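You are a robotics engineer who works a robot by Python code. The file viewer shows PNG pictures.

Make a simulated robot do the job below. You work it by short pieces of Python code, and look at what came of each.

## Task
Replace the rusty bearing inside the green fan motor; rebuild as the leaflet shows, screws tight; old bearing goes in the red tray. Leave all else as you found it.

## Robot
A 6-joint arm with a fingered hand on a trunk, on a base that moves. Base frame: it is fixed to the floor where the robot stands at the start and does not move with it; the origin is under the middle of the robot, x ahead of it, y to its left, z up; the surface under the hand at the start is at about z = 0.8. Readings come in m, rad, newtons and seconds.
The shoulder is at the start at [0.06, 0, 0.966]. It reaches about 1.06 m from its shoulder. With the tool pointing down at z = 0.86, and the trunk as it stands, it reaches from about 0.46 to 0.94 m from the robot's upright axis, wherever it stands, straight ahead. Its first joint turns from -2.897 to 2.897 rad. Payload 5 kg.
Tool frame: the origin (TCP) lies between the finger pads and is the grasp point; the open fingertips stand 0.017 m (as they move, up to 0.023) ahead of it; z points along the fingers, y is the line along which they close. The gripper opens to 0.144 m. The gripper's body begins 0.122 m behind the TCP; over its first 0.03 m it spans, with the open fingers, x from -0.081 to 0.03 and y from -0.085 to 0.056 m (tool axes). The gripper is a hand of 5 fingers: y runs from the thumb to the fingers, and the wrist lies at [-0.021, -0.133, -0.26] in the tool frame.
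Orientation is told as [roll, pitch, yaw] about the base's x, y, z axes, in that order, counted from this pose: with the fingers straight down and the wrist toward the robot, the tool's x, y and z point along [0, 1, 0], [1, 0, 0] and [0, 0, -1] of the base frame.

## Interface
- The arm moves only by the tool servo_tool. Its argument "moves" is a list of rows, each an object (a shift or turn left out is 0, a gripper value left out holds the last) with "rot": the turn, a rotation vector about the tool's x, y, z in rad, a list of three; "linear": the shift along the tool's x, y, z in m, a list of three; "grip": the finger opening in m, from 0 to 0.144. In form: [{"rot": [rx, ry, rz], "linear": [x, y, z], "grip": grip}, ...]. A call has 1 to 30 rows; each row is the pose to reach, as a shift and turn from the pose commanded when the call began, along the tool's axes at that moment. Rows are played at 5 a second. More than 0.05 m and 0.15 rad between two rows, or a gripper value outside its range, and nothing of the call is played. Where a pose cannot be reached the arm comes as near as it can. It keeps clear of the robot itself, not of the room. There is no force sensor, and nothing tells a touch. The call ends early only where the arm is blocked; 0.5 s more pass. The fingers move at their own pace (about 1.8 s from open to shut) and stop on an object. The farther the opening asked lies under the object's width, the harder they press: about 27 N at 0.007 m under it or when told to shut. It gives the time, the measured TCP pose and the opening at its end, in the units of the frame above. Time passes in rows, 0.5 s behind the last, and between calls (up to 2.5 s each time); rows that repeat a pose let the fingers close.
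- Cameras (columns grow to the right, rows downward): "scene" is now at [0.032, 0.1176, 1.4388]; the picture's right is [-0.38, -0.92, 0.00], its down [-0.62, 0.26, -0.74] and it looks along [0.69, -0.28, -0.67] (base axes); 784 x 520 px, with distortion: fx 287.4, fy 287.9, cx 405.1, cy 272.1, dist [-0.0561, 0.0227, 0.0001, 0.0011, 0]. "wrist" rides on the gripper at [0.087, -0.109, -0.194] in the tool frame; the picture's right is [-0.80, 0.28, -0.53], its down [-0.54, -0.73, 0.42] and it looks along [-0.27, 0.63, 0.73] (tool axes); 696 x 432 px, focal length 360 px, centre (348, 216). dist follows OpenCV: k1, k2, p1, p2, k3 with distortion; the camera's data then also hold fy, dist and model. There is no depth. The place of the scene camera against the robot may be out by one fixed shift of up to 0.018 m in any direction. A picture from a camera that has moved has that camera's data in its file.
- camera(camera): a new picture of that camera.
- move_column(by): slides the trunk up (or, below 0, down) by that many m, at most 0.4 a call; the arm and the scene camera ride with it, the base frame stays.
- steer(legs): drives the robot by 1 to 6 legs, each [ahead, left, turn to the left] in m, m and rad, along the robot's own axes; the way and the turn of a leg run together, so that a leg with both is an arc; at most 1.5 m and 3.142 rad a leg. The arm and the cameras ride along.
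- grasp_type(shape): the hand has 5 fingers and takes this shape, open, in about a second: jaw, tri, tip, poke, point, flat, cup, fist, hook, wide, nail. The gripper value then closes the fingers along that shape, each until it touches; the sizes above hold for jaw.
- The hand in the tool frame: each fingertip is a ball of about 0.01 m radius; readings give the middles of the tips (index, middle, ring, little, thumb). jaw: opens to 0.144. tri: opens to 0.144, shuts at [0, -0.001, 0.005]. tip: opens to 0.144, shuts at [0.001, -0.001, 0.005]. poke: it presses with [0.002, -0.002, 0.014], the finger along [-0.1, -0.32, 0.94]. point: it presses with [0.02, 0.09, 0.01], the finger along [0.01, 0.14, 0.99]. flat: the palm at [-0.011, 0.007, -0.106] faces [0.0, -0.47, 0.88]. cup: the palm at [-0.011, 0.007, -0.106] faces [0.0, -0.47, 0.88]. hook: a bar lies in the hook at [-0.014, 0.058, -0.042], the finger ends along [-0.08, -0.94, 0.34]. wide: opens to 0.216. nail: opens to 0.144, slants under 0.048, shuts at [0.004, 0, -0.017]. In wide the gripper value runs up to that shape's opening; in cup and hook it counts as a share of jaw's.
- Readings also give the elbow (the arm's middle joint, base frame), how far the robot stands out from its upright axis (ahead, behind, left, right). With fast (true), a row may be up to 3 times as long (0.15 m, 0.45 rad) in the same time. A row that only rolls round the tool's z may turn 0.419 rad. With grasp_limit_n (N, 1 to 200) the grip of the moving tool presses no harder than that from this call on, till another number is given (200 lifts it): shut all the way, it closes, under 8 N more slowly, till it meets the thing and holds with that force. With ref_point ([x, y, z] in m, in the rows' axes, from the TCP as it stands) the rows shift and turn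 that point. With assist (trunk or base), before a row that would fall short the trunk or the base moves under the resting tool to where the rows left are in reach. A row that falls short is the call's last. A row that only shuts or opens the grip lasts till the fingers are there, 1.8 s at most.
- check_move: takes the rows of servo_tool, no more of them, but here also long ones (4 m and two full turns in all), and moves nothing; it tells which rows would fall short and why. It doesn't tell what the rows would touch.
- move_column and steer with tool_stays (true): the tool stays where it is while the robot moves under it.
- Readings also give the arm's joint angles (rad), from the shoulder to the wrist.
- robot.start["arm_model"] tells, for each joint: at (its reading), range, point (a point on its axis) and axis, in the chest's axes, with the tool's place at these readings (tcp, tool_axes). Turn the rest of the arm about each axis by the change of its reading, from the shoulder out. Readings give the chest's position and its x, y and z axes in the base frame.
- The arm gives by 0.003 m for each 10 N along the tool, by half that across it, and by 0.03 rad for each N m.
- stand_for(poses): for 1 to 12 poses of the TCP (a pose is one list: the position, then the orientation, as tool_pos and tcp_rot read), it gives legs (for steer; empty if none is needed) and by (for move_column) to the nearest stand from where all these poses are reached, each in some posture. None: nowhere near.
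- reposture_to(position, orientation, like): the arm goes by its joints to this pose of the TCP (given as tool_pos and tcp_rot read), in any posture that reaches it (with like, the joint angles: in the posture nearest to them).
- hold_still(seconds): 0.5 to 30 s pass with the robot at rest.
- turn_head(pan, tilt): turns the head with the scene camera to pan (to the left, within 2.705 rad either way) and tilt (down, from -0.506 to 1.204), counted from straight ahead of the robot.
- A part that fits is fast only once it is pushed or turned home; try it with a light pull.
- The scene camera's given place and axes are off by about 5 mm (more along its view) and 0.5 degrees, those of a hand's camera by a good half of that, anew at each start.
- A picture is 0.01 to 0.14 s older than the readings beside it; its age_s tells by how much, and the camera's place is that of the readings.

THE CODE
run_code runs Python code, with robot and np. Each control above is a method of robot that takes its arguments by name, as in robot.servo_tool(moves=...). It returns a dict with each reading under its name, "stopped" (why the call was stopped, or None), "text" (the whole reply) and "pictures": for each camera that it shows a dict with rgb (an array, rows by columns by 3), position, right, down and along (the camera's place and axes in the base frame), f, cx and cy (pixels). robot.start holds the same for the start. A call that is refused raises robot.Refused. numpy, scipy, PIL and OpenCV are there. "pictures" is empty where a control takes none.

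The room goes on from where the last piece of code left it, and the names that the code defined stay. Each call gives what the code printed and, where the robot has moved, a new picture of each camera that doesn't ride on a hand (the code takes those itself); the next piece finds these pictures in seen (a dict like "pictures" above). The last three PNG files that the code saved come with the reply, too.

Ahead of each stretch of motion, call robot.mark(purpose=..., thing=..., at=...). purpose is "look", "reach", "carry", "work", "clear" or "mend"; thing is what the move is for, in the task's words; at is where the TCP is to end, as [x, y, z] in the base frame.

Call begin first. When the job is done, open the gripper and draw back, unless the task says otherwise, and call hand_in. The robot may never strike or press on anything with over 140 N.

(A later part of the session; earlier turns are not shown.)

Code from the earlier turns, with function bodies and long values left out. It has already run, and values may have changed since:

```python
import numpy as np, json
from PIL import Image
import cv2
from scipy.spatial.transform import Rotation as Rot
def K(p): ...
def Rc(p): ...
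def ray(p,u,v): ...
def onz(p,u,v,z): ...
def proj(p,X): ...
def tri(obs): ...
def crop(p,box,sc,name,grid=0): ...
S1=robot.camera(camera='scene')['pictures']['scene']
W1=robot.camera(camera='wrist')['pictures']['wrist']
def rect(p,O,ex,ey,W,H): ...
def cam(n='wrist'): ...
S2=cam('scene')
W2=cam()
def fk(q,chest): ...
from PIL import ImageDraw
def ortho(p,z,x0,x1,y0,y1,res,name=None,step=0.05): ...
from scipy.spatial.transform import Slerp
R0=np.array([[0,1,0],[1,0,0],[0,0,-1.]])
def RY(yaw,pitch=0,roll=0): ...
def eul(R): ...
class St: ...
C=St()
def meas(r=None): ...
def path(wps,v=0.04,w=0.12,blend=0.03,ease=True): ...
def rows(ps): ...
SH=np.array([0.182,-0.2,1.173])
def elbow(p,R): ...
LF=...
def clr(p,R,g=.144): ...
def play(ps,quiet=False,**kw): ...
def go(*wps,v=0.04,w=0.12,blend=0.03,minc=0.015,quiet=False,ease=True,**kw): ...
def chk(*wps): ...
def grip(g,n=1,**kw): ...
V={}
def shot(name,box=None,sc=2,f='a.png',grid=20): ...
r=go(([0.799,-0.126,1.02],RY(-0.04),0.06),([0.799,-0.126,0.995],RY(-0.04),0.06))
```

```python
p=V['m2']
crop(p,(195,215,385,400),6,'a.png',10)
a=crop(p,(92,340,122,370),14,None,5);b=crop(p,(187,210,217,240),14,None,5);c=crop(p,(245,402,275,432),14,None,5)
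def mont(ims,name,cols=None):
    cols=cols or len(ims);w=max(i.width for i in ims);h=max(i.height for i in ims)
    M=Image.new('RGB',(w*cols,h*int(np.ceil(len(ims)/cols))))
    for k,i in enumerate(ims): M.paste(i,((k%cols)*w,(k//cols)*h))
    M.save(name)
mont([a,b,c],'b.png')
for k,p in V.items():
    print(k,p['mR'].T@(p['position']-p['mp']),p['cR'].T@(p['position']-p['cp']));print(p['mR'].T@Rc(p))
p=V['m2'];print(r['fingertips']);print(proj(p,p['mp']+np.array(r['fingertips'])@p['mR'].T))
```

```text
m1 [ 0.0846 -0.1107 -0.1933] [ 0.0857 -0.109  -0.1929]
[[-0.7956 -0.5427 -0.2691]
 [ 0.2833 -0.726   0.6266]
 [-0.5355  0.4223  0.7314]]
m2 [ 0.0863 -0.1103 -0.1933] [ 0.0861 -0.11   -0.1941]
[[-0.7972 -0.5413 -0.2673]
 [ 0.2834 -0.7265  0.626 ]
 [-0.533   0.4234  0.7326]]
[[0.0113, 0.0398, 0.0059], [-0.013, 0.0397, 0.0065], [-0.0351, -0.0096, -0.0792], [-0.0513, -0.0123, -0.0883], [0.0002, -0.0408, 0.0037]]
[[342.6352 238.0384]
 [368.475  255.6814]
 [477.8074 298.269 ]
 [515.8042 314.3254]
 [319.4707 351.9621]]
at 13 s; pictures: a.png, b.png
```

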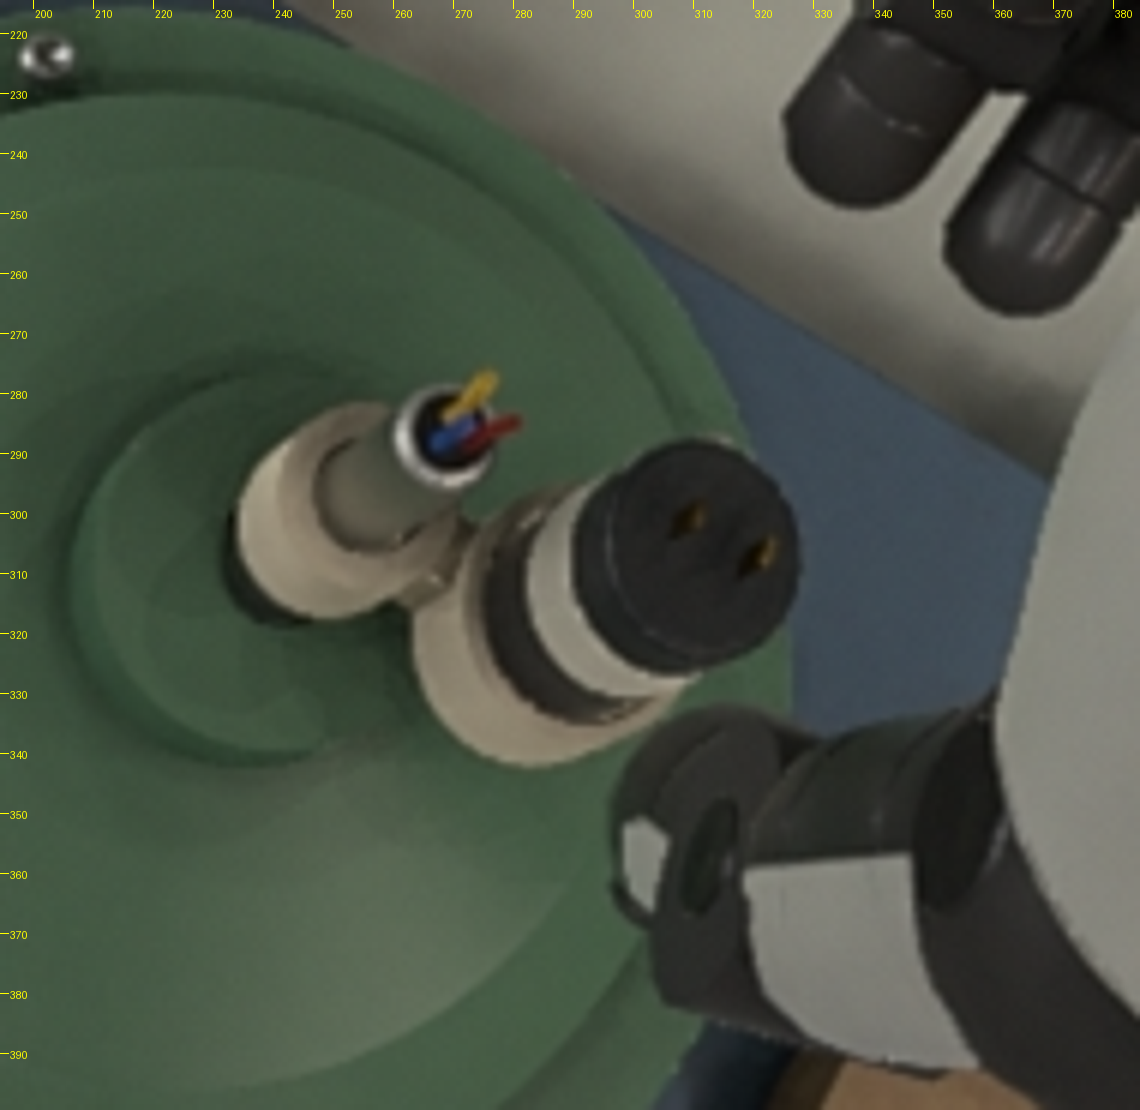

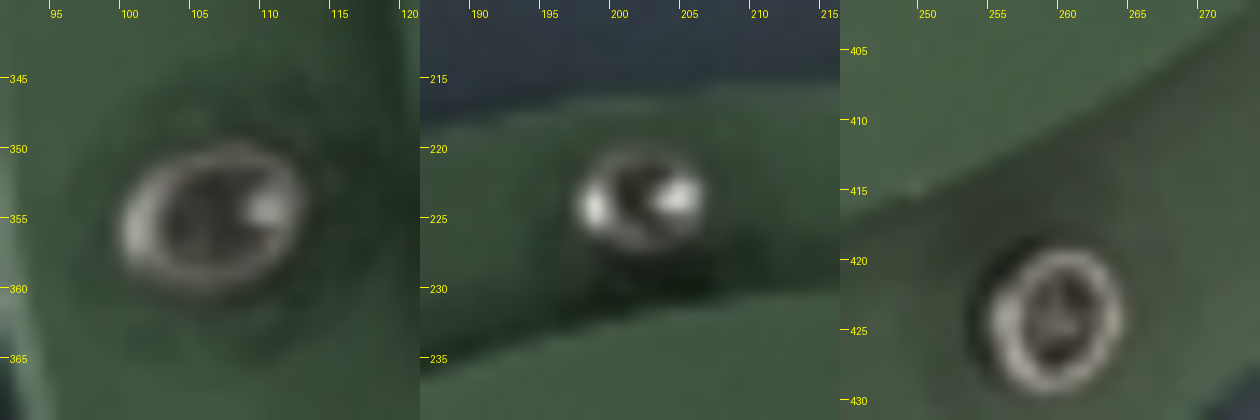

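```python
from scipy.optimize import least_squares
MP=np.array([0.0865,-0.1094,-0.1937]); MR=Rot.from_matrix([v['mR'].T@Rc(v) for v in V.values()]).mean().as_matrix()
V['W1']=W1;V['W2']=W2
def toolprior(p):
    Rg=Rc(p)@MR.T;pg=np.array(p['position'])-Rg@MP
    if 'mp' in p:
        R=Rot.from_matrix([Rg,p['mR']]).mean().as_matrix()
        ps=[pg,p['mp']]+([p['cp']] if np.linalg.norm(p['cp']-p['mp'])<.0025 and not p.get('contact') else [])
        return np.mean(ps,0),R,.0005,.0011
    return pg,Rg,.0008,.0015
OBS=[];TOBS=[];PTS={};CAL=np.zeros(6);POSE={}
def ob(v,**kw):
    for k,x in kw.items():
        OBS[:]=[o for o in OBS if not(o[0]==v and o[1]==k)];OBS.append((v,k,x[0],x[1],x[2] if len(x)>2 else .5))
F=360.4
def pj(tp,tR,cal,X):
    c=(np.atleast_2d(X)-(tp+tR@(MP+cal[:3])))@(tR@MR@Rot.from_rotvec(cal[3:]).as_matrix())
    return np.stack([c[:,0]/c[:,2]*F+347.5,c[:,1]/c[:,2]*F+215.5],1)
def cv(name):
    p=V[name];tp,tR=POSE[name] if name in POSE else toolprior(p)[:2]
    R=tR@MR@Rot.from_rotvec(CAL[3:]).as_matrix()
    return dict(rgb=p['rgb'],position=tp+tR@(MP+CAL[:3]),right=R[:,0],down=R[:,1],along=R[:,2],f=F,cx=347.5,cy=215.5,tp=tp,tR=tR)
ZP={}
def ba(show=True):
    global CAL
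    vs=sorted({o[0] for o in OBS});ns=sorted({o[1] for o in OBS});pr={v:toolprior(V[v]) for v in vs}
    for n in ns:
        if n not in PTS:
            oo=[(cv(o[0]),o[2],o[3]) for o in OBS if o[1]==n]
            PTS[n]=onz(*oo[0],ZP[n][0]) if n in ZP else (tri(oo)[0] if len(oo)>1 else onz(*oo[0],.83))
    x0=np.r_[CAL,np.zeros(6*len(vs)),np.concatenate([PTS[n] for n in ns])]
    by={v:[o for o in OBS if o[0]==v] for v in vs}
    def un(x): return x[:6],{v:(pr[v][0]+x[6+6*i:9+6*i],Rot.from_rotvec(x[9+6*i:12+6*i]).as_matrix()@pr[v][1]) for i,v in enumerate(vs)},dict(zip(ns,x[6+6*len(vs):].reshape(-1,3)))
    def f(x):
        cal,po,pt=un(x);e=[cal[:3]/.003,cal[3:]/.005]
        for i,v in enumerate(vs):
            e+=[x[6+6*i:9+6*i]/pr[v][2],x[9+6*i:12+6*i]/pr[v][3]];oo=by[v]
            e.append(((pj(*po[v],cal,np.array([pt[o[1]] for o in oo]))-np.array([o[2:4] for o in oo]))/np.array([o[4] for o in oo])[:,None]).ravel())
        for X,u,v,s in TOBS: e.append((pj(np.zeros(3),np.eye(3),cal,np.array(X))[0]-[u,v])/s)
        for n,(z,s) in ZP.items():
            if n in pt: e.append([(pt[n][2]-z)/s])
        e.append((x[6+6*len(vs):]-x0[6+6*len(vs):])/.5)
        return np.concatenate(e)
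    sol=least_squares(f,x0,x_scale=.001);CAL,po,pt=un(sol.x);POSE.update(po);PTS.update(pt)
    sd=np.sqrt(np.diag(np.linalg.inv(sol.jac.T@sol.jac)))
    if show:
        print('cal mm/mrad',(CAL*1000).round(1),'sd',(sd[:6]*1000).round(1),'chi2',round(2*sol.cost,1),'dof',len(sol.fun)-len(x0)-3*len(ns))
        for i,n in enumerate(ns):
            if show is True or n in show: print(n,pt[n],(sd[6+6*len(vs)+3*i:][:3]*1000).round(1),[(o[0],(pj(*po[o[0]],CAL,pt[n])[0]-o[2:4]).round(1).tolist()) for o in OBS if o[1]==n and np.abs(pj(*po[o[0]],CAL,pt[n])[0]-o[2:4]).max()>.8])
TOBS+= [([0.0118,0.0399,0.0056],338.2,236.5,1.5),([-0.013,0.0399,0.0063],365,254.5,1.5)]
ob('W2',sFL=(112.5,47),sFR=(188.3,101.7),sNR=(132.4,148.7),sNL=(40.4,87.3),shaft=(127.5,46.2),cap=(151.3,56.3,.8),red=(378.5,238.3),yel=(346.8,298.5),redhole=(320.3,273.6),yelhole=(299,320.6),bear=(217.7,331),h1=(202.5,250.2),h2=(219.8,261),h3=(236.7,271.4),h4=(253,281.7),ring=(215.8,186))
ob('W1',sFL=(254,88),sFR=(310,132),shaft=(289,93.5,.8),cap=(306.5,102.3,1),h3=(360,272),h2=(347.5,263.5))
ob('m1',sFL=(165.2,205),sFR=(254.8,258.8),sNR=(202.8,351.7),sNL=(88.7,295.2),shaft=(202.2,246.7),cap=(232.8,259.5,.8))
ob('m2',sFL=(202.3,223.6),sNR=(260.3,424.1),sNL=(107,354.9),shaft=(268.4,287.2),cap=(311.7,305.8,.8))
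ba()
```

```text
cal mm/mrad [-2.4 -0.1 -0.8 -0.5 -2.2  0.4] sd [1.4 1.9 2.4 3.  3.  3.1] chi2 7.7 dof 22
bear [ 0.5605 -0.4022  0.8302] [130.7  69.2 477.6] []
cap [ 0.8007 -0.1288  0.9512] [2.  1.5 3. ] []
h1 [ 0.6519 -0.3252  0.83  ] [203.9   1.9 456.5] []
h2 [ 0.6541 -0.3551  0.8217] [2.8 1.9 4.6] []
h3 [ 0.6525 -0.3849  0.8227] [2.8 2.  4.7] []
h4 [ 0.6478 -0.4134  0.8302] [198.8  75.2 452.6] []
red [ 0.862  -0.5994  0.8302] [300.1 184.2 355. ] []
redhole [ 0.7211 -0.5104  0.8303] [239.5 145.1 414.2] []
ring [ 0.7597 -0.2856  0.8299] [272.2  31.9 418.2] []
sFL [ 0.8743 -0.0296  0.84  ] [2.3 1.5 3.7] []
sFR [ 0.8687 -0.1675  0.8396] [2.3 1.7 3.5] []
sNL [ 0.7367 -0.0242  0.8405] [1.9 1.6 3.5] []
sNR [ 0.731  -0.1617  0.8403] [1.9 1.7 2.9] []
shaft [ 0.8027 -0.0958  0.9398] [2.  1.4 3. ] []
yel [ 0.706  -0.5734  0.8304] [222.8 190.4 405.2] []
yelhole [ 0.6292 -0.5064  0.8304] [178.5 151.4 441.8] []
at 13 s; pictures: none, as the robot has not moved
```

```python
from scipy import ndimage as ndi
AX=np.mean([PTS[k] for k in('sFL','sFR','sNL','sNR')],0)[:2];print(AX)
def pp(p,X):
    c=(X-p['position'])@np.array([p['right'],p['down'],p['along']]).T
    return np.stack([c[...,0]/c[...,2]*p['f']+p['cx'],c[...,1]/c[...,2]*p['f']+p['cy']],-1)
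def circ(c,r,z,n=90,a0=0,a1=2*np.pi):
    a=np.linspace(a0,a1,n);return np.stack([c[0]+r*np.cos(a),c[1]+r*np.sin(a),np.full(n,z)],1)
def over(p,curves,box,sc,name=None,grid=10):
    im=crop(p,box,sc,None,grid);d=ImageDraw.Draw(im);cols=[(255,0,0),(0,255,255),(255,255,0),(255,0,255),(0,255,0),(255,128,0)]
    for k,X in enumerate(curves):
        uv=(pp(p,np.atleast_2d(X))+.5-box[:2])*sc
        for u,v in uv:
            s=1 if len(uv)>6 else 2.5
            d.ellipse([u-s,v-s,u+s,v+s],fill=cols[k%6])
    if name: im.save(name)
    return im
def grad(p,s=.7):
    g=np.log(p['rgb'].astype(float)+15)
    return [np.stack([ndi.gaussian_filter(g[...,k],s,order=o) for k in range(3)]) for o in((0,1),(1,0))]
def escore(p,G,X,cap=.12):
    uv=pp(p,X);t=np.gradient(uv,axis=-2);n=np.stack([t[...,1],-t[...,0]],-1);n/=np.linalg.norm(n,axis=-1,keepdims=True)+1e-9
    e=0
    for k in range(3):
        e=e+(ndi.map_coordinates(G[0][k],[uv[...,1],uv[...,0]],order=1)*n[...,0]+ndi.map_coordinates(G[1][k],[uv[...,1],uv[...,0]],order=1)*n[...,1])**2
    return np.tanh(np.sqrt(e/3)/cap).mean(-1)
def rzmap(views,c,rr,zz,cap=.06):
    M=0;a=np.linspace(0,2*np.pi,120)
    for v in views:
        p=cv(v);G=grad(p)
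        X=np.zeros((len(zz),len(rr),120,3));X[...,0]=c[0]+rr[None,:,None]*np.cos(a);X[...,1]=c[1]+rr[None,:,None]*np.sin(a);X[...,2]=zz[:,None,None]
        M=M+escore(p,G,X,cap)/len(views)
    mx=(ndi.maximum_filter(M,7)==M);I=np.argwhere(mx);I=I[np.argsort(-M[mx])][:14]
    print([(round(rr[j],4),round(zz[i],4),round(M[i,j],2)) for i,j in I]);return M
np.set_printoptions(legacy='1.25')
M=rzmap(['W2','m1','m2'],AX,np.arange(.004,.115,.0004),np.arange(.81,.95,.0005))
M2=rzmap(['W2','m1','m2'],PTS['cap'],np.arange(.008,.024,.0003),np.arange(.87,.96,.0005))
Image.fromarray((np.clip(M[::-1]/M.max(),0,1)*255).astype(np.uint8)).resize((M.shape[1]*4,M.shape[0]*4)).save('a.png')
```

```text
[ 0.8027 -0.0957]
[(0.0044, 0.94, 0.98), (0.0064, 0.9385, 0.95), (0.0044, 0.9355, 0.93), (0.0864, 0.8465, 0.86), (0.0084, 0.9135, 0.82), (0.0132, 0.896, 0.82), (0.0092, 0.8755, 0.81), (0.108, 0.8345, 0.75), (0.0112, 0.921, 0.75), (0.0092, 0.918, 0.75), (0.0068, 0.879, 0.74), (0.008, 0.9205, 0.71), (0.01, 0.926, 0.71), (0.0268, 0.877, 0.7)]
[(0.0137, 0.951, 0.9), (0.0155, 0.946, 0.87), (0.0182, 0.897, 0.79), (0.0134, 0.925, 0.77), (0.017, 0.9205, 0.76), (0.0152, 0.916, 0.76), (0.0146, 0.913, 0.76), (0.0146, 0.931, 0.75), (0.0146, 0.89, 0.75), (0.0128, 0.938, 0.74), (0.0116, 0.9085, 0.71), (0.0107, 0.906, 0.71), (0.008, 0.907, 0.67), (0.008, 0.898, 0.61)]
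at 13 s; pictures: a.png
```

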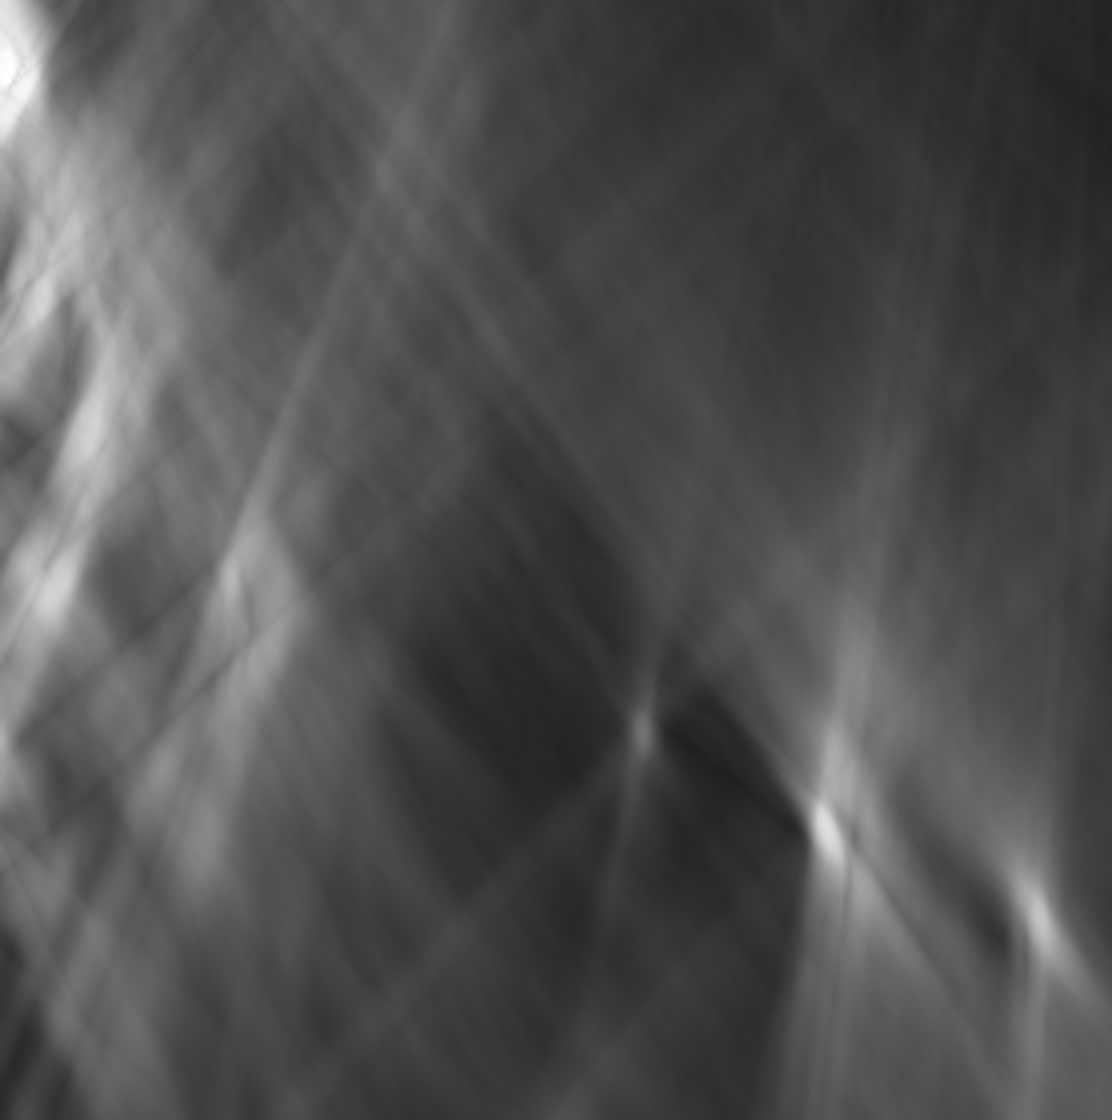

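```python
def samp(p,X,s=1.0):
    uv=pp(p,X);g=p['rgb'].astype(float);g=np.log(g[...,0]+5)-np.log(g[...,2]+5)
    return ndi.map_coordinates(ndi.gaussian_filter(g,s),[uv[...,1],uv[...,0]],order=1)
def tz(a,b,x0,x1,y0,y1):
    X,Y=np.meshgrid(np.arange(x0,x1,.001),np.arange(y0,y1,.001));o=[];zs=np.arange(.775,.81,.001)
    for z in zs:
        P=np.stack([X,Y,X*0+z],-1);A=samp(cv(a),P);B=samp(cv(b),P);A=A-ndi.gaussian_filter(A,10);B=B-ndi.gaussian_filter(B,10);o.append(np.corrcoef(A.ravel(),B.ravel())[0,1])
    print(a,b,zs[np.argmax(o)].round(4),np.round(max(o),2))
tz('W2','m1',.84,.92,.05,.12);tz('W2','m2',.85,.92,.06,.12);tz('m1','m2',.84,.92,.04,.14);tz('W2','m1',.69,.72,-.25,-.21)
YT=-0.0405
def off(R,x,y,z=0): return R@np.array([x,y,z])
Rcap=RY(YT);Pcap=np.r_[PTS['cap'][:2],0.9425]+off(Rcap,0.0005,-0.0015)
robot.mark(purpose='reach',thing='capacitor',at=Pcap.tolist())
go((Pcap+[0,0,.03],Rcap,0.05),(Pcap,Rcap,0.05),v=.02)
shot('c0',(280,200,440,380),5,'a.png')
r=grip(0.0,grasp_limit_n=15);print(r['fingertips'])
shot('c1',(280,200,440,380),5,'b.png');
```

```text
W2 m1 0.794 0.74
W2 m2 0.791 0.76
m1 m2 0.792 0.96
W2 m1 0.799 0.16
t 14.1 pos [ 0.7992 -0.1288  0.944 ] rot [0.001, 0.0, -0.037] w 0.0482 err mm [-0.1 -0.5  1.5] mrad [ 1.  -0.   3.5] 
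t 15.8 pos [ 0.7994 -0.1289  0.9438] rot [0.001, 0.0, -0.038] w 0.0185 err mm [ 0.1 -0.6  1.3] mrad [ 1.  -0.   2.5] 
[[0.0127, 0.0171, 0.0055], [-0.013, 0.0168, 0.0053], [-0.0353, -0.0107, -0.0813], [-0.0519, -0.0114, -0.09], [-0.0004, -0.0231, 0.0042]]
at 16 s; pictures: scene, a.png, b.png
```

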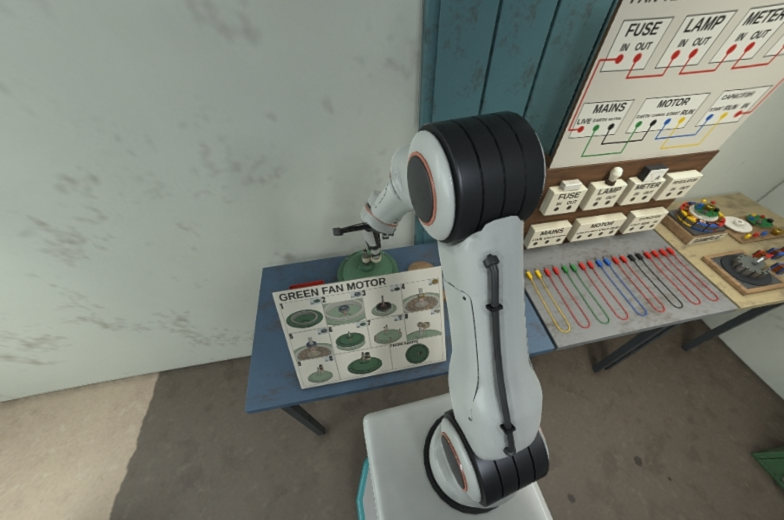

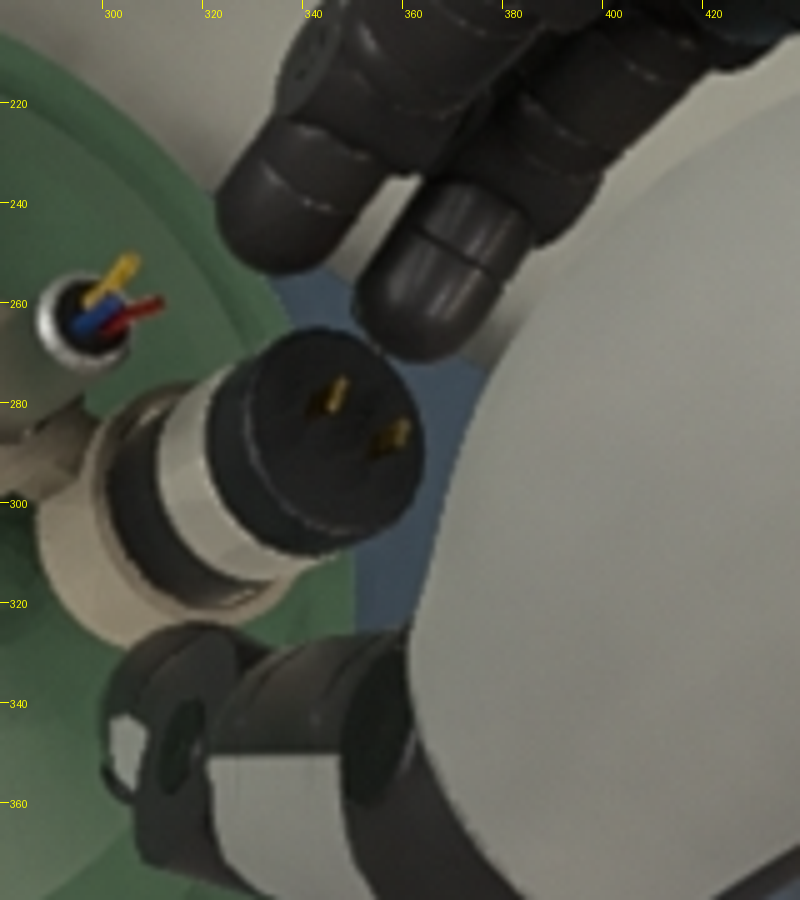

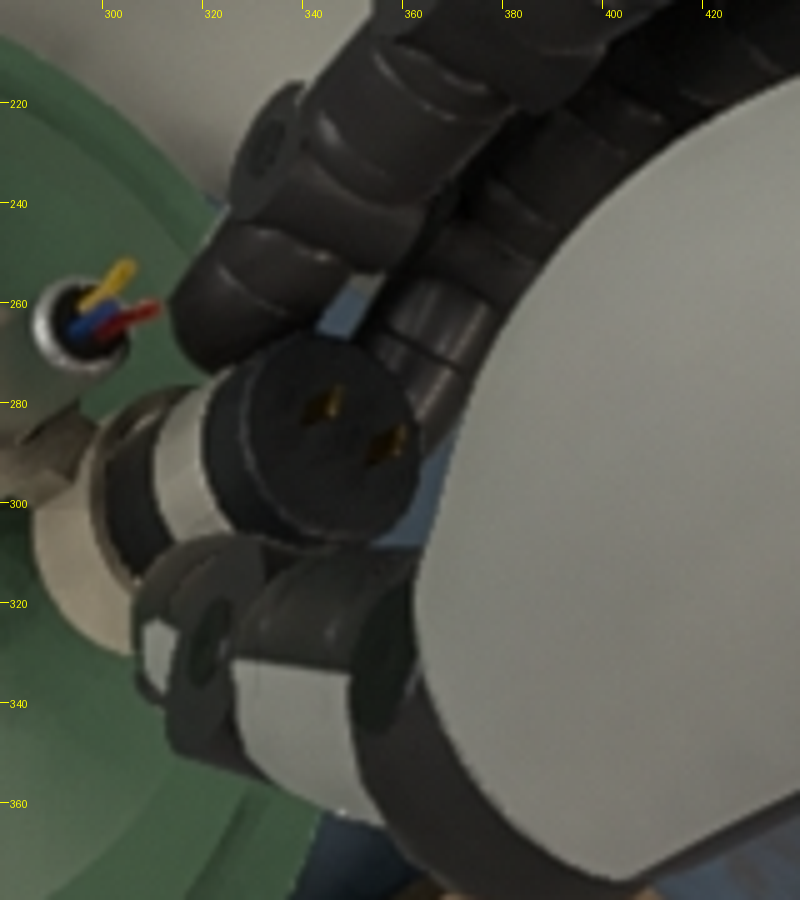

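```python
ZT=0.792
robot.mark(purpose='carry',thing='capacitor',at=[0.80,-0.385,0.835])
go((Pcap+[0,0,.035],Rcap),v=.008)
shot('c2',(200,200,440,400),5,'a.png');
```

```text
t 17.3 pos [ 0.7988 -0.1292  0.9764] rot [-0.001, -0.002, -0.038] w 0.0165 err mm [-0.5 -0.9 -1.1] mrad [-1.1 -2.   2.5]
at 17 s; pictures: scene, a.png
```

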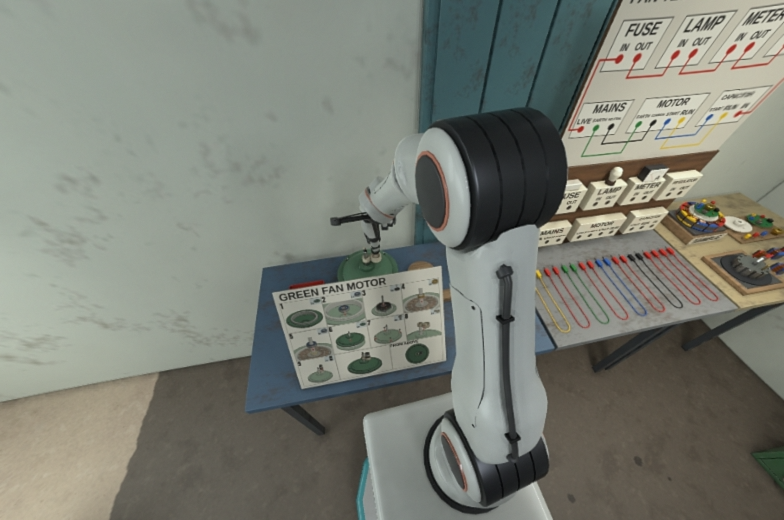

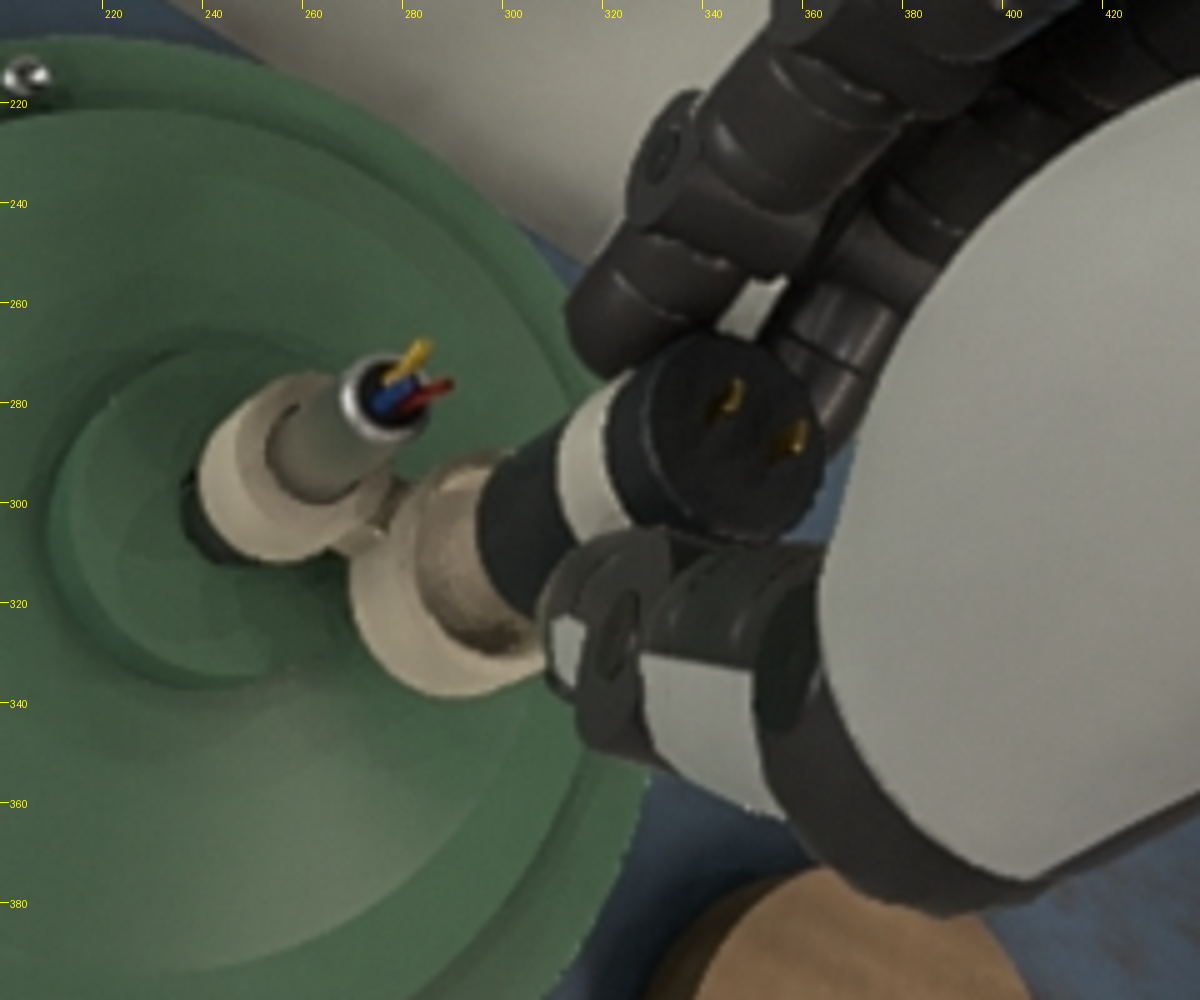

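```python
def tv(name):
    p=V[name];R=MR@Rot.from_rotvec(CAL[3:]).as_matrix()
    return dict(rgb=p['rgb'],position=MP+CAL[:3],right=R[:,0],down=R[:,1],along=R[:,2],f=F,cx=347.5,cy=215.5)
p=tv('c2')
c=onz(p,346.8,287,-0.008);print(c)
over(p,[circ(c,.014,-.008,40),circ(c,.014,.040,40),circ(c,.014,.046,40),circ(c,.014,.052,40)],(270,250,380,350),9,'a.png');
```

```text
[-0.0008  0.0001 -0.008 ]
at 17 s; pictures: a.png
```

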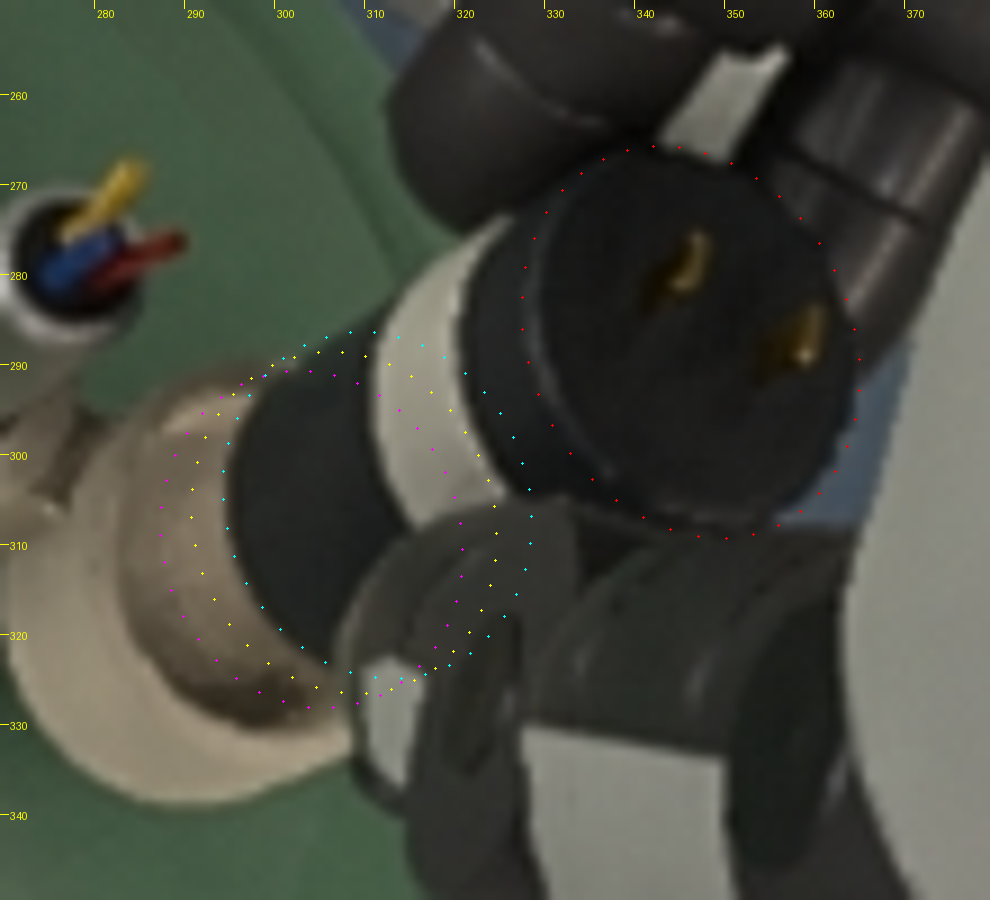

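```python
def cyl(c,r,z0,z1): return np.vstack([circ(c,r,z,12) for z in np.arange(z0,z1+.005,.01)])
OB=dict(leaf=LF.copy(),red=cyl((.696,-.495),.028,.9,1.03),yel=cyl((.613,-.495),.016,.88,.995),
 block=np.array([[x,y,z] for x in np.arange(.565,.756,.01) for y in(-.46,-.495,-.53) for z in(.83,.866)]),
 wall=np.array([[(.975 if y>-.29 else .955)+.04*(y+.1),y,z] for y in np.arange(-.6,.35,.02) for z in np.arange(.8,1.35,.02)]))
def setob(*skip):
    global LF; LF=np.vstack([v for k,v in OB.items() if k not in skip])
setob()
RcapP=RY(-0.45);PcapP=np.array([0.805,-0.378,0.8315])
wp=[([0.803,-0.19,0.98],RY(-.15)),([0.805,-0.378,0.92],RcapP),(PcapP+[0,0,.02],RcapP)]
chk(*wp,(PcapP,RcapP))
go(*wp);shot('c3',f='a.png')
go((PcapP,RcapP),v=.007);shot('c4',(250,230,400,380),6,'b.png');
```

```text
clear 0.051 every row is in reach
fingertips at the last pose, as now bent (base frame): [[0.825, -0.374, 0.826], [0.814, -0.398, 0.827], [0.783, -0.408, 0.925], [0.776, -0.423, 0.932], [0.784, -0.37, 0.828]]
t 19.9 pos [ 0.8048 -0.3814  0.8527] rot [0.001, 0.0, -0.447] w 0.0165 err mm [-0.2 -3.4  1.2] mrad [ 0.9 -0.4  3. ] 
t 21.0 pos [ 0.8047 -0.3813  0.8404] rot [0.003, -0.006, -0.448] w 0.0168 err mm [-0.3 -3.3  8.9] mrad [ 0.1 -6.7  2. ]
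at 21 s; pictures: scene, a.png, b.png
```

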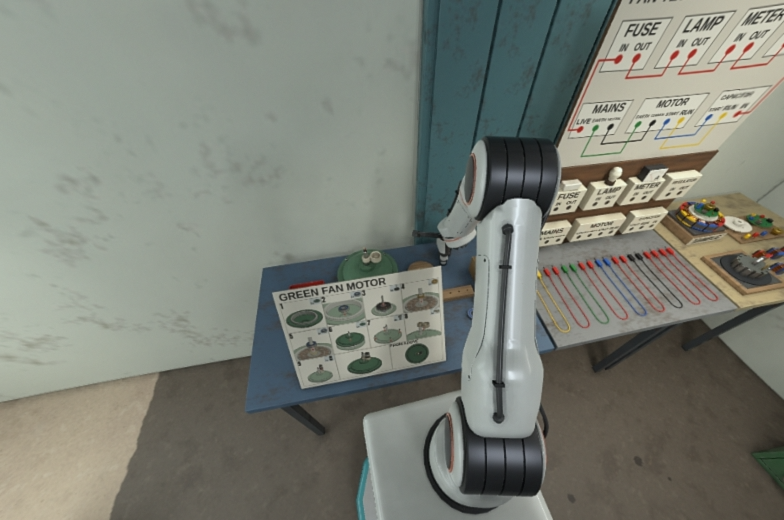

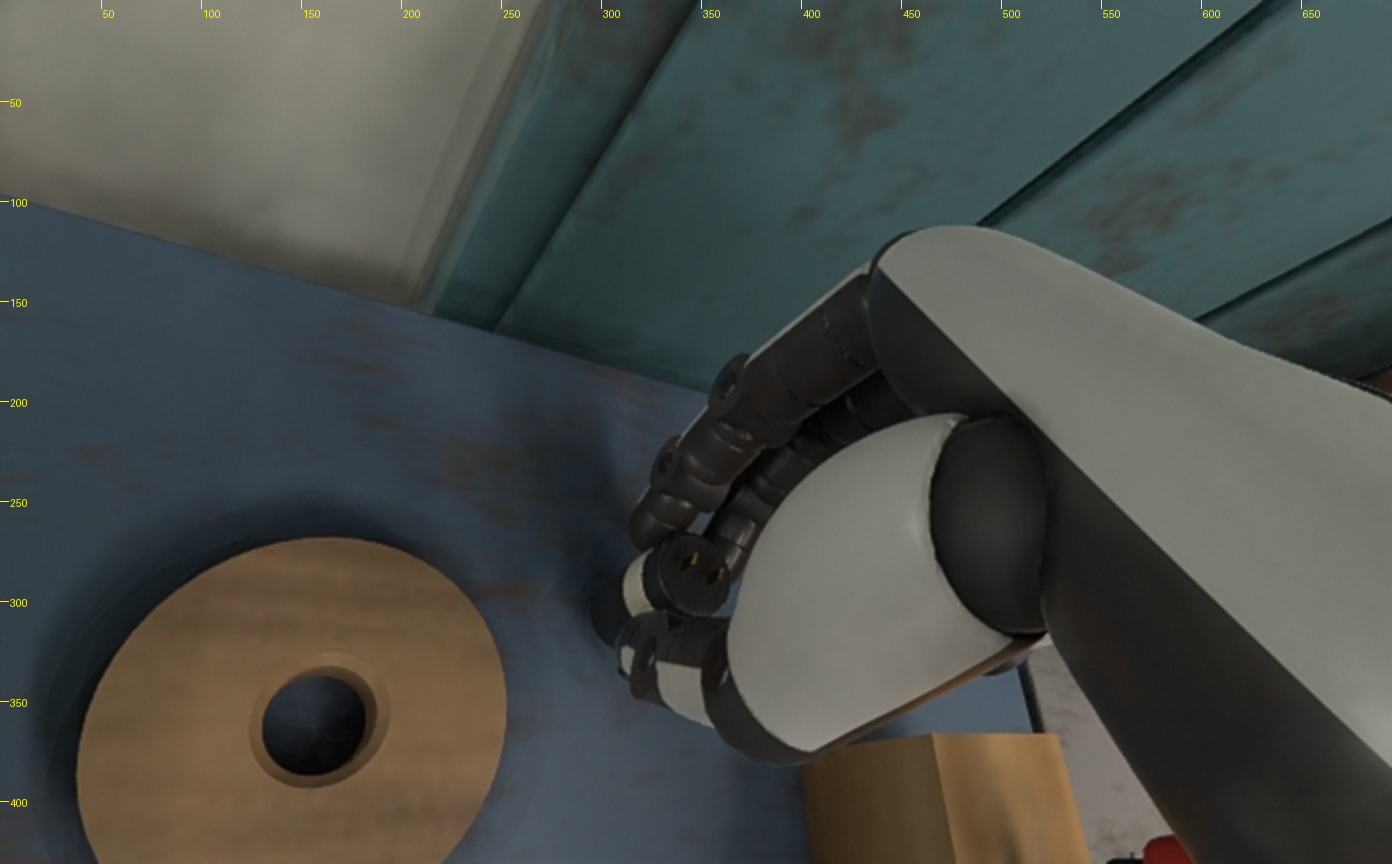

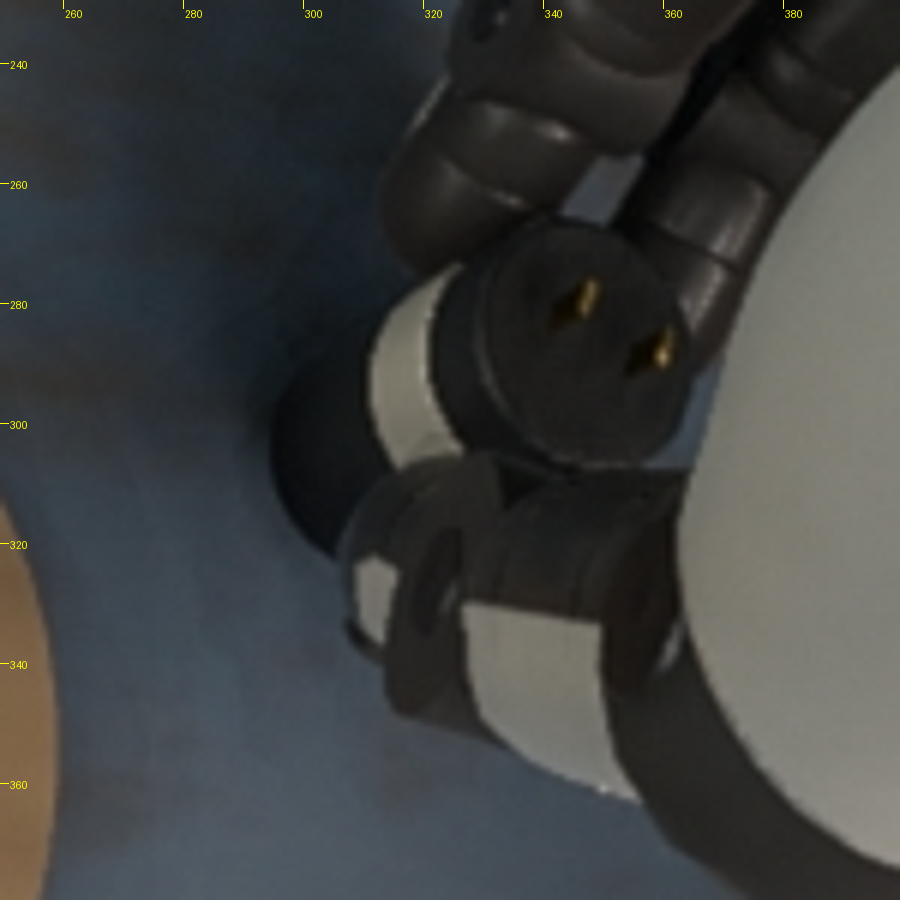

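```python
print(C.last['text'])
for k in('c3','c4'):
    p=V[k];Rg=Rc(p)@MR.T;print(k,np.array(p['position'])-Rg@MP,p['mp'],p['cp'])
for l in C.log: print(l[0],((l[3]-l[1])*1000).round(1),((fk(l[5],np.array(l[6]))[0]-l[1])*1000).round(1),l[6])
V['c4']['contact']=True
PcapP=PcapP+[0,0,.008]
robot.mark(purpose='clear',thing='capacitor',at=(PcapP+[0,0,.06]).tolist())
play([(PcapP,RcapP,0.0),(PcapP,RcapP,0.05)])
shot('c5',(250,230,400,380),6,'b.png')
go((PcapP+[0,0,.06],RcapP),v=.025)
shot('c6',f='a.png');
```

```text
t: 21.0
tool_pos: [0.8047, -0.3813, 0.8404]
tcp_rot: [0.003, -0.006, -0.448]
gripper_width: 0.0168
shape: tri
fingertips: [[0.013, 0.0154, 0.0062], [-0.0129, 0.0162, 0.0047], [-0.0365, -0.0066, -0.0934], [-0.0532, -0.0071, -0.0996], [0.0003, -0.0229, 0.0038]]
joint angles: [0.279, 0.688, 0.0, 1.874, -2.194, 0.136, 2.265]
elbow: [0.425, -0.2701, 1.4242]
joints allow a turn about the tool's z of: [0.0, 0.0]
trunk travel left (down, up): [-0.582, 0.008]
robot x, y, heading: [0.1212, -0.199, -0.003]
stands out: [0.749, 0.319, 0.319, 0.319]
chest position: [0.1223, -0.1991, 1.1733]
chest axes: [[1.0, -0.0016, -0.0003], [0.0016, 1.0, -0.0002], [0.0003, 0.0002, 1.0]]
head pan, tilt: [-0.248, 0.901]
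c3 [ 0.803  -0.3817  0.8514] [ 0.8048 -0.3814  0.8527] [ 0.805  -0.378   0.8515]
c4 [ 0.8046 -0.3801  0.8395] [ 0.8047 -0.3813  0.8404] [ 0.805  -0.378   0.8315]
10.7 [ 0.8  0.6 -0.7] [-0.1  2.2  0.8] [0.1223, -0.1995, 1.1734]
12.9 [ 0.4 -0.2  0.9] [-0.6  0.3  3.3] [0.1226, -0.1993, 1.1734]
14.1 [-0.1 -0.5  1.5] [0.3 1.  3.2] [0.1228, -0.1993, 1.1734]
15.8 [ 0.1 -0.6  1.3] [ 0.9 -0.7  2.8] [0.1233, -0.2008, 1.1729]
17.3 [-0.5 -0.9 -1.1] [-0.2 -0.9  1.4] [0.1231, -0.2008, 1.173]
19.9 [-0.2 -3.4  1.2] [ 1.3 -1.1  3.5] [0.1243, -0.2005, 1.1731]
21.0 [-0.3 -3.3  8.9] [ 1.2 -0.2  9.4] [0.1223, -0.1991, 1.1733]
t 23.1 pos [ 0.8046 -0.3812  0.84  ] rot [0.002, 0.0, -0.447] w 0.0496 err mm [-0.4 -3.2  0.5] mrad [ 1.8 -0.9  3. ] 
t 24.3 pos [ 0.8054 -0.3802  0.9006] rot [0.002, 0.0, -0.447] w 0.0496 err mm [ 0.4 -2.2  1.1] mrad [ 1.8 -0.9  3. ]
at 24 s; pictures: scene, b.png, a.png
```

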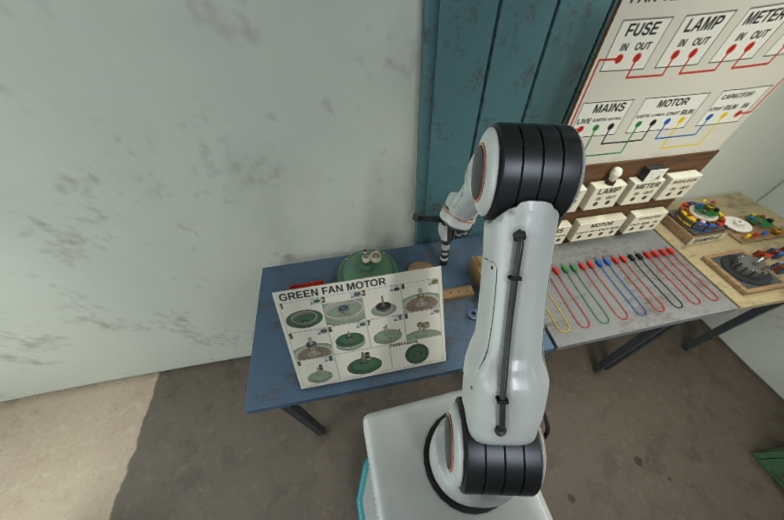

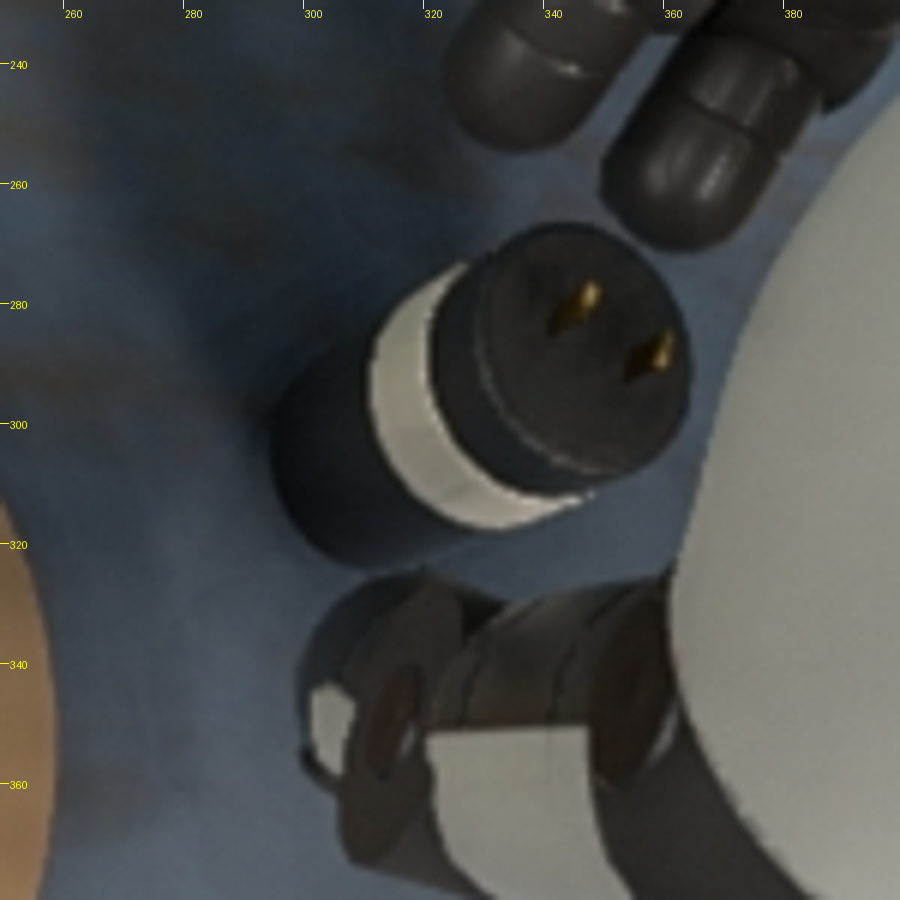

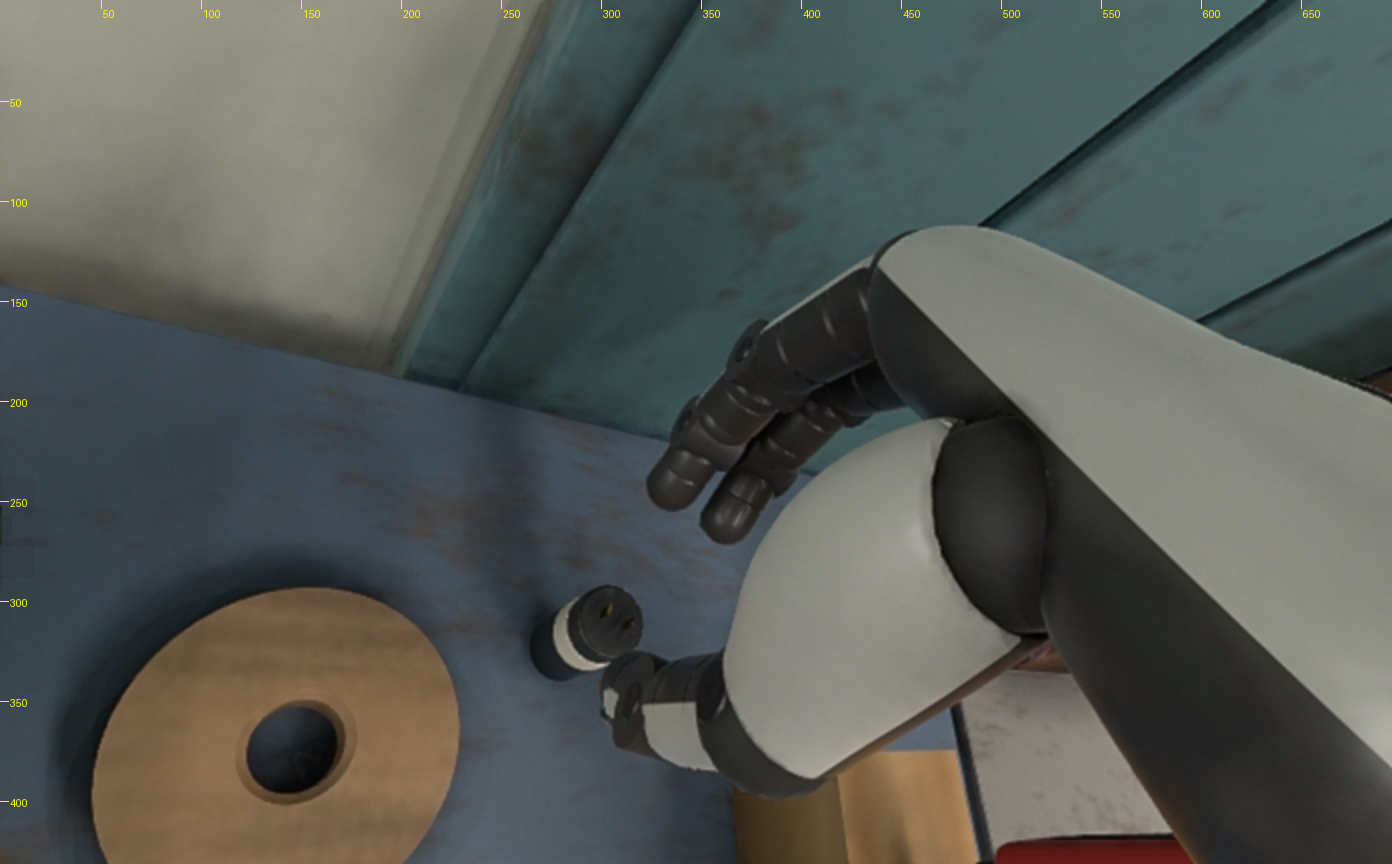

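```python
def toolprior(p):
    Rg=Rc(p)@MR.T;pg=np.array(p['position'])-Rg@MP
    if 'mp' in p: return np.mean([pg,p['mp']],0),Rot.from_matrix([Rg,p['mR']]).mean().as_matrix(),.0006,.0011
    return pg,Rg,.0008,.0015
# static hand mask
HM=np.zeros((432,696),np.uint8);cv2.fillPoly(HM,[np.array([[696,190],[560,140],[480,105],[420,115],[350,160],[305,245],[285,330],[262,432],[696,432]])],1)
def tabok(X,p):
    # table point not hidden by the hand or by things
    uv=pp(p,X);u,v=np.round(uv).astype(int)
    if not(12<u<684 and 12<v<420) or HM[v-12:v+12,u-12:u+12].any(): return False
    for t in np.linspace(0,.3,16):
        q=X+(p['position']-X)/(p['position'][2]-X[2])*t
        if t<.06 and np.hypot(*(q[:2]-AX))<.135: return False
        if t<.17 and np.hypot(*(q[:2]-AX))<.07: return False
        if t<.03 and np.hypot(q[0]-.77,q[1]+.285)<.072: return False
        if t<.07 and np.hypot(q[0]-.805,q[1]+.38)<.035: return False
        if t<.04 and .69<q[0]<.85 and .05<q[1]<.21: return False
        if t<.03 and .62<q[0]<.69 and -.46<q[1]<-.28: return False
        if t<.24 and .54<q[0]<.77 and -.55<q[1]<-.44: return False
        if -.29<q[1]<.18 and q[0]<.66 and (t<.01 or q[0]<.47+.5*t): return False
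        if t<.02 and np.hypot(q[0]-.567,q[1]+.405)<.04: return False
    return .42<X[0]<.905+.04*X[1] and -.58<X[1]<.27
def texim(p):
    g=p['rgb'].astype(float);return np.log(g[...,0]+5)-np.log(g[...,2]+5)
def patch(p,tx,X,h,res=.0007):
    a=np.arange(-h,h+1)*res;A,B=np.meshgrid(a,a,indexing='ij');uv=pp(p,np.stack([X[0]+A,X[1]+B,A*0+X[2]],-1))
    g=ndi.map_coordinates(tx,[uv[...,1],uv[...,0]],order=1);return (ndi.gaussian_filter(g,1.5)-ndi.gaussian_filter(g,9)).astype(np.float32)
def automatch(views,z=.796,thr=.8):
    P={v:cv(v) for v in views};TX={v:texim(P[v]) for v in views};n=0
    for x in np.arange(.43,.92,.025):
        for y in np.arange(-.58,.28,.025):
            X=np.array([x,y,z]);vs=[v for v in views if tabok(X,P[v])]
            if len(vs)<2: continue
            vs.sort(key=lambda v:np.linalg.norm(P[v]['position']-X));t=patch(P[vs[0]],TX[vs[0]],X,20)
            if t.std()<.018: continue
            got=[]
            for v in vs[1:]:
                m=cv2.matchTemplate(patch(P[v],TX[v],X,32),t,cv2.TM_CCOEFF_NORMED);i,j=np.unravel_index(m.argmax(),m.shape)
                if m[i,j]>thr and 0<i<24 and 0<j<24:
                    di=.5*(m[i-1,j]-m[i+1,j])/(m[i-1,j]-2*m[i,j]+m[i+1,j]);dj=.5*(m[i,j-1]-m[i,j+1])/(m[i,j-1]-2*m[i,j]+m[i,j+1])
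                    got.append((v,pp(P[v],X+np.array([i+di-12,j+dj-12,0])*.0007)))
            if got:
                nm='t%d_%d'%(round(x*1000),round(y*1000));n+=1;PTS[nm]=X.copy()
                OBS[:]=[o for o in OBS if o[1]!=nm]
                for v,uv in got+[(vs[0],pp(P[vs[0]],X))]: OBS.append((v,nm,uv[0],uv[1],.5))
    from collections import Counter
    print(n,Counter(o[0] for o in OBS if o[1][0]=='t' and o[1][1].isdigit()))
automatch(['W1','W2','m1','m2','c0','c2','c3','c5','c6'])
mont([crop(V['c3'],(110,315,210,405),6,None,10),crop(V['c6'],(100,330,200,420),6,None,10),crop(V['c6'],(260,280,340,350),7,None,10),crop(V['c0'],(195,185,235,225),12,None,5),crop(V['c0'],(85,335,125,375),12,None,5),crop(V['c2'],(85,335,125,375),12,None,5)],'a.png',3)
```

```text
24 Counter({'c2': 14, 'm2': 13, 'c0': 11, 'c3': 10, 'c6': 10, 'c5': 9, 'm1': 9, 'W2': 7})
at 24 s; pictures: a.png
```

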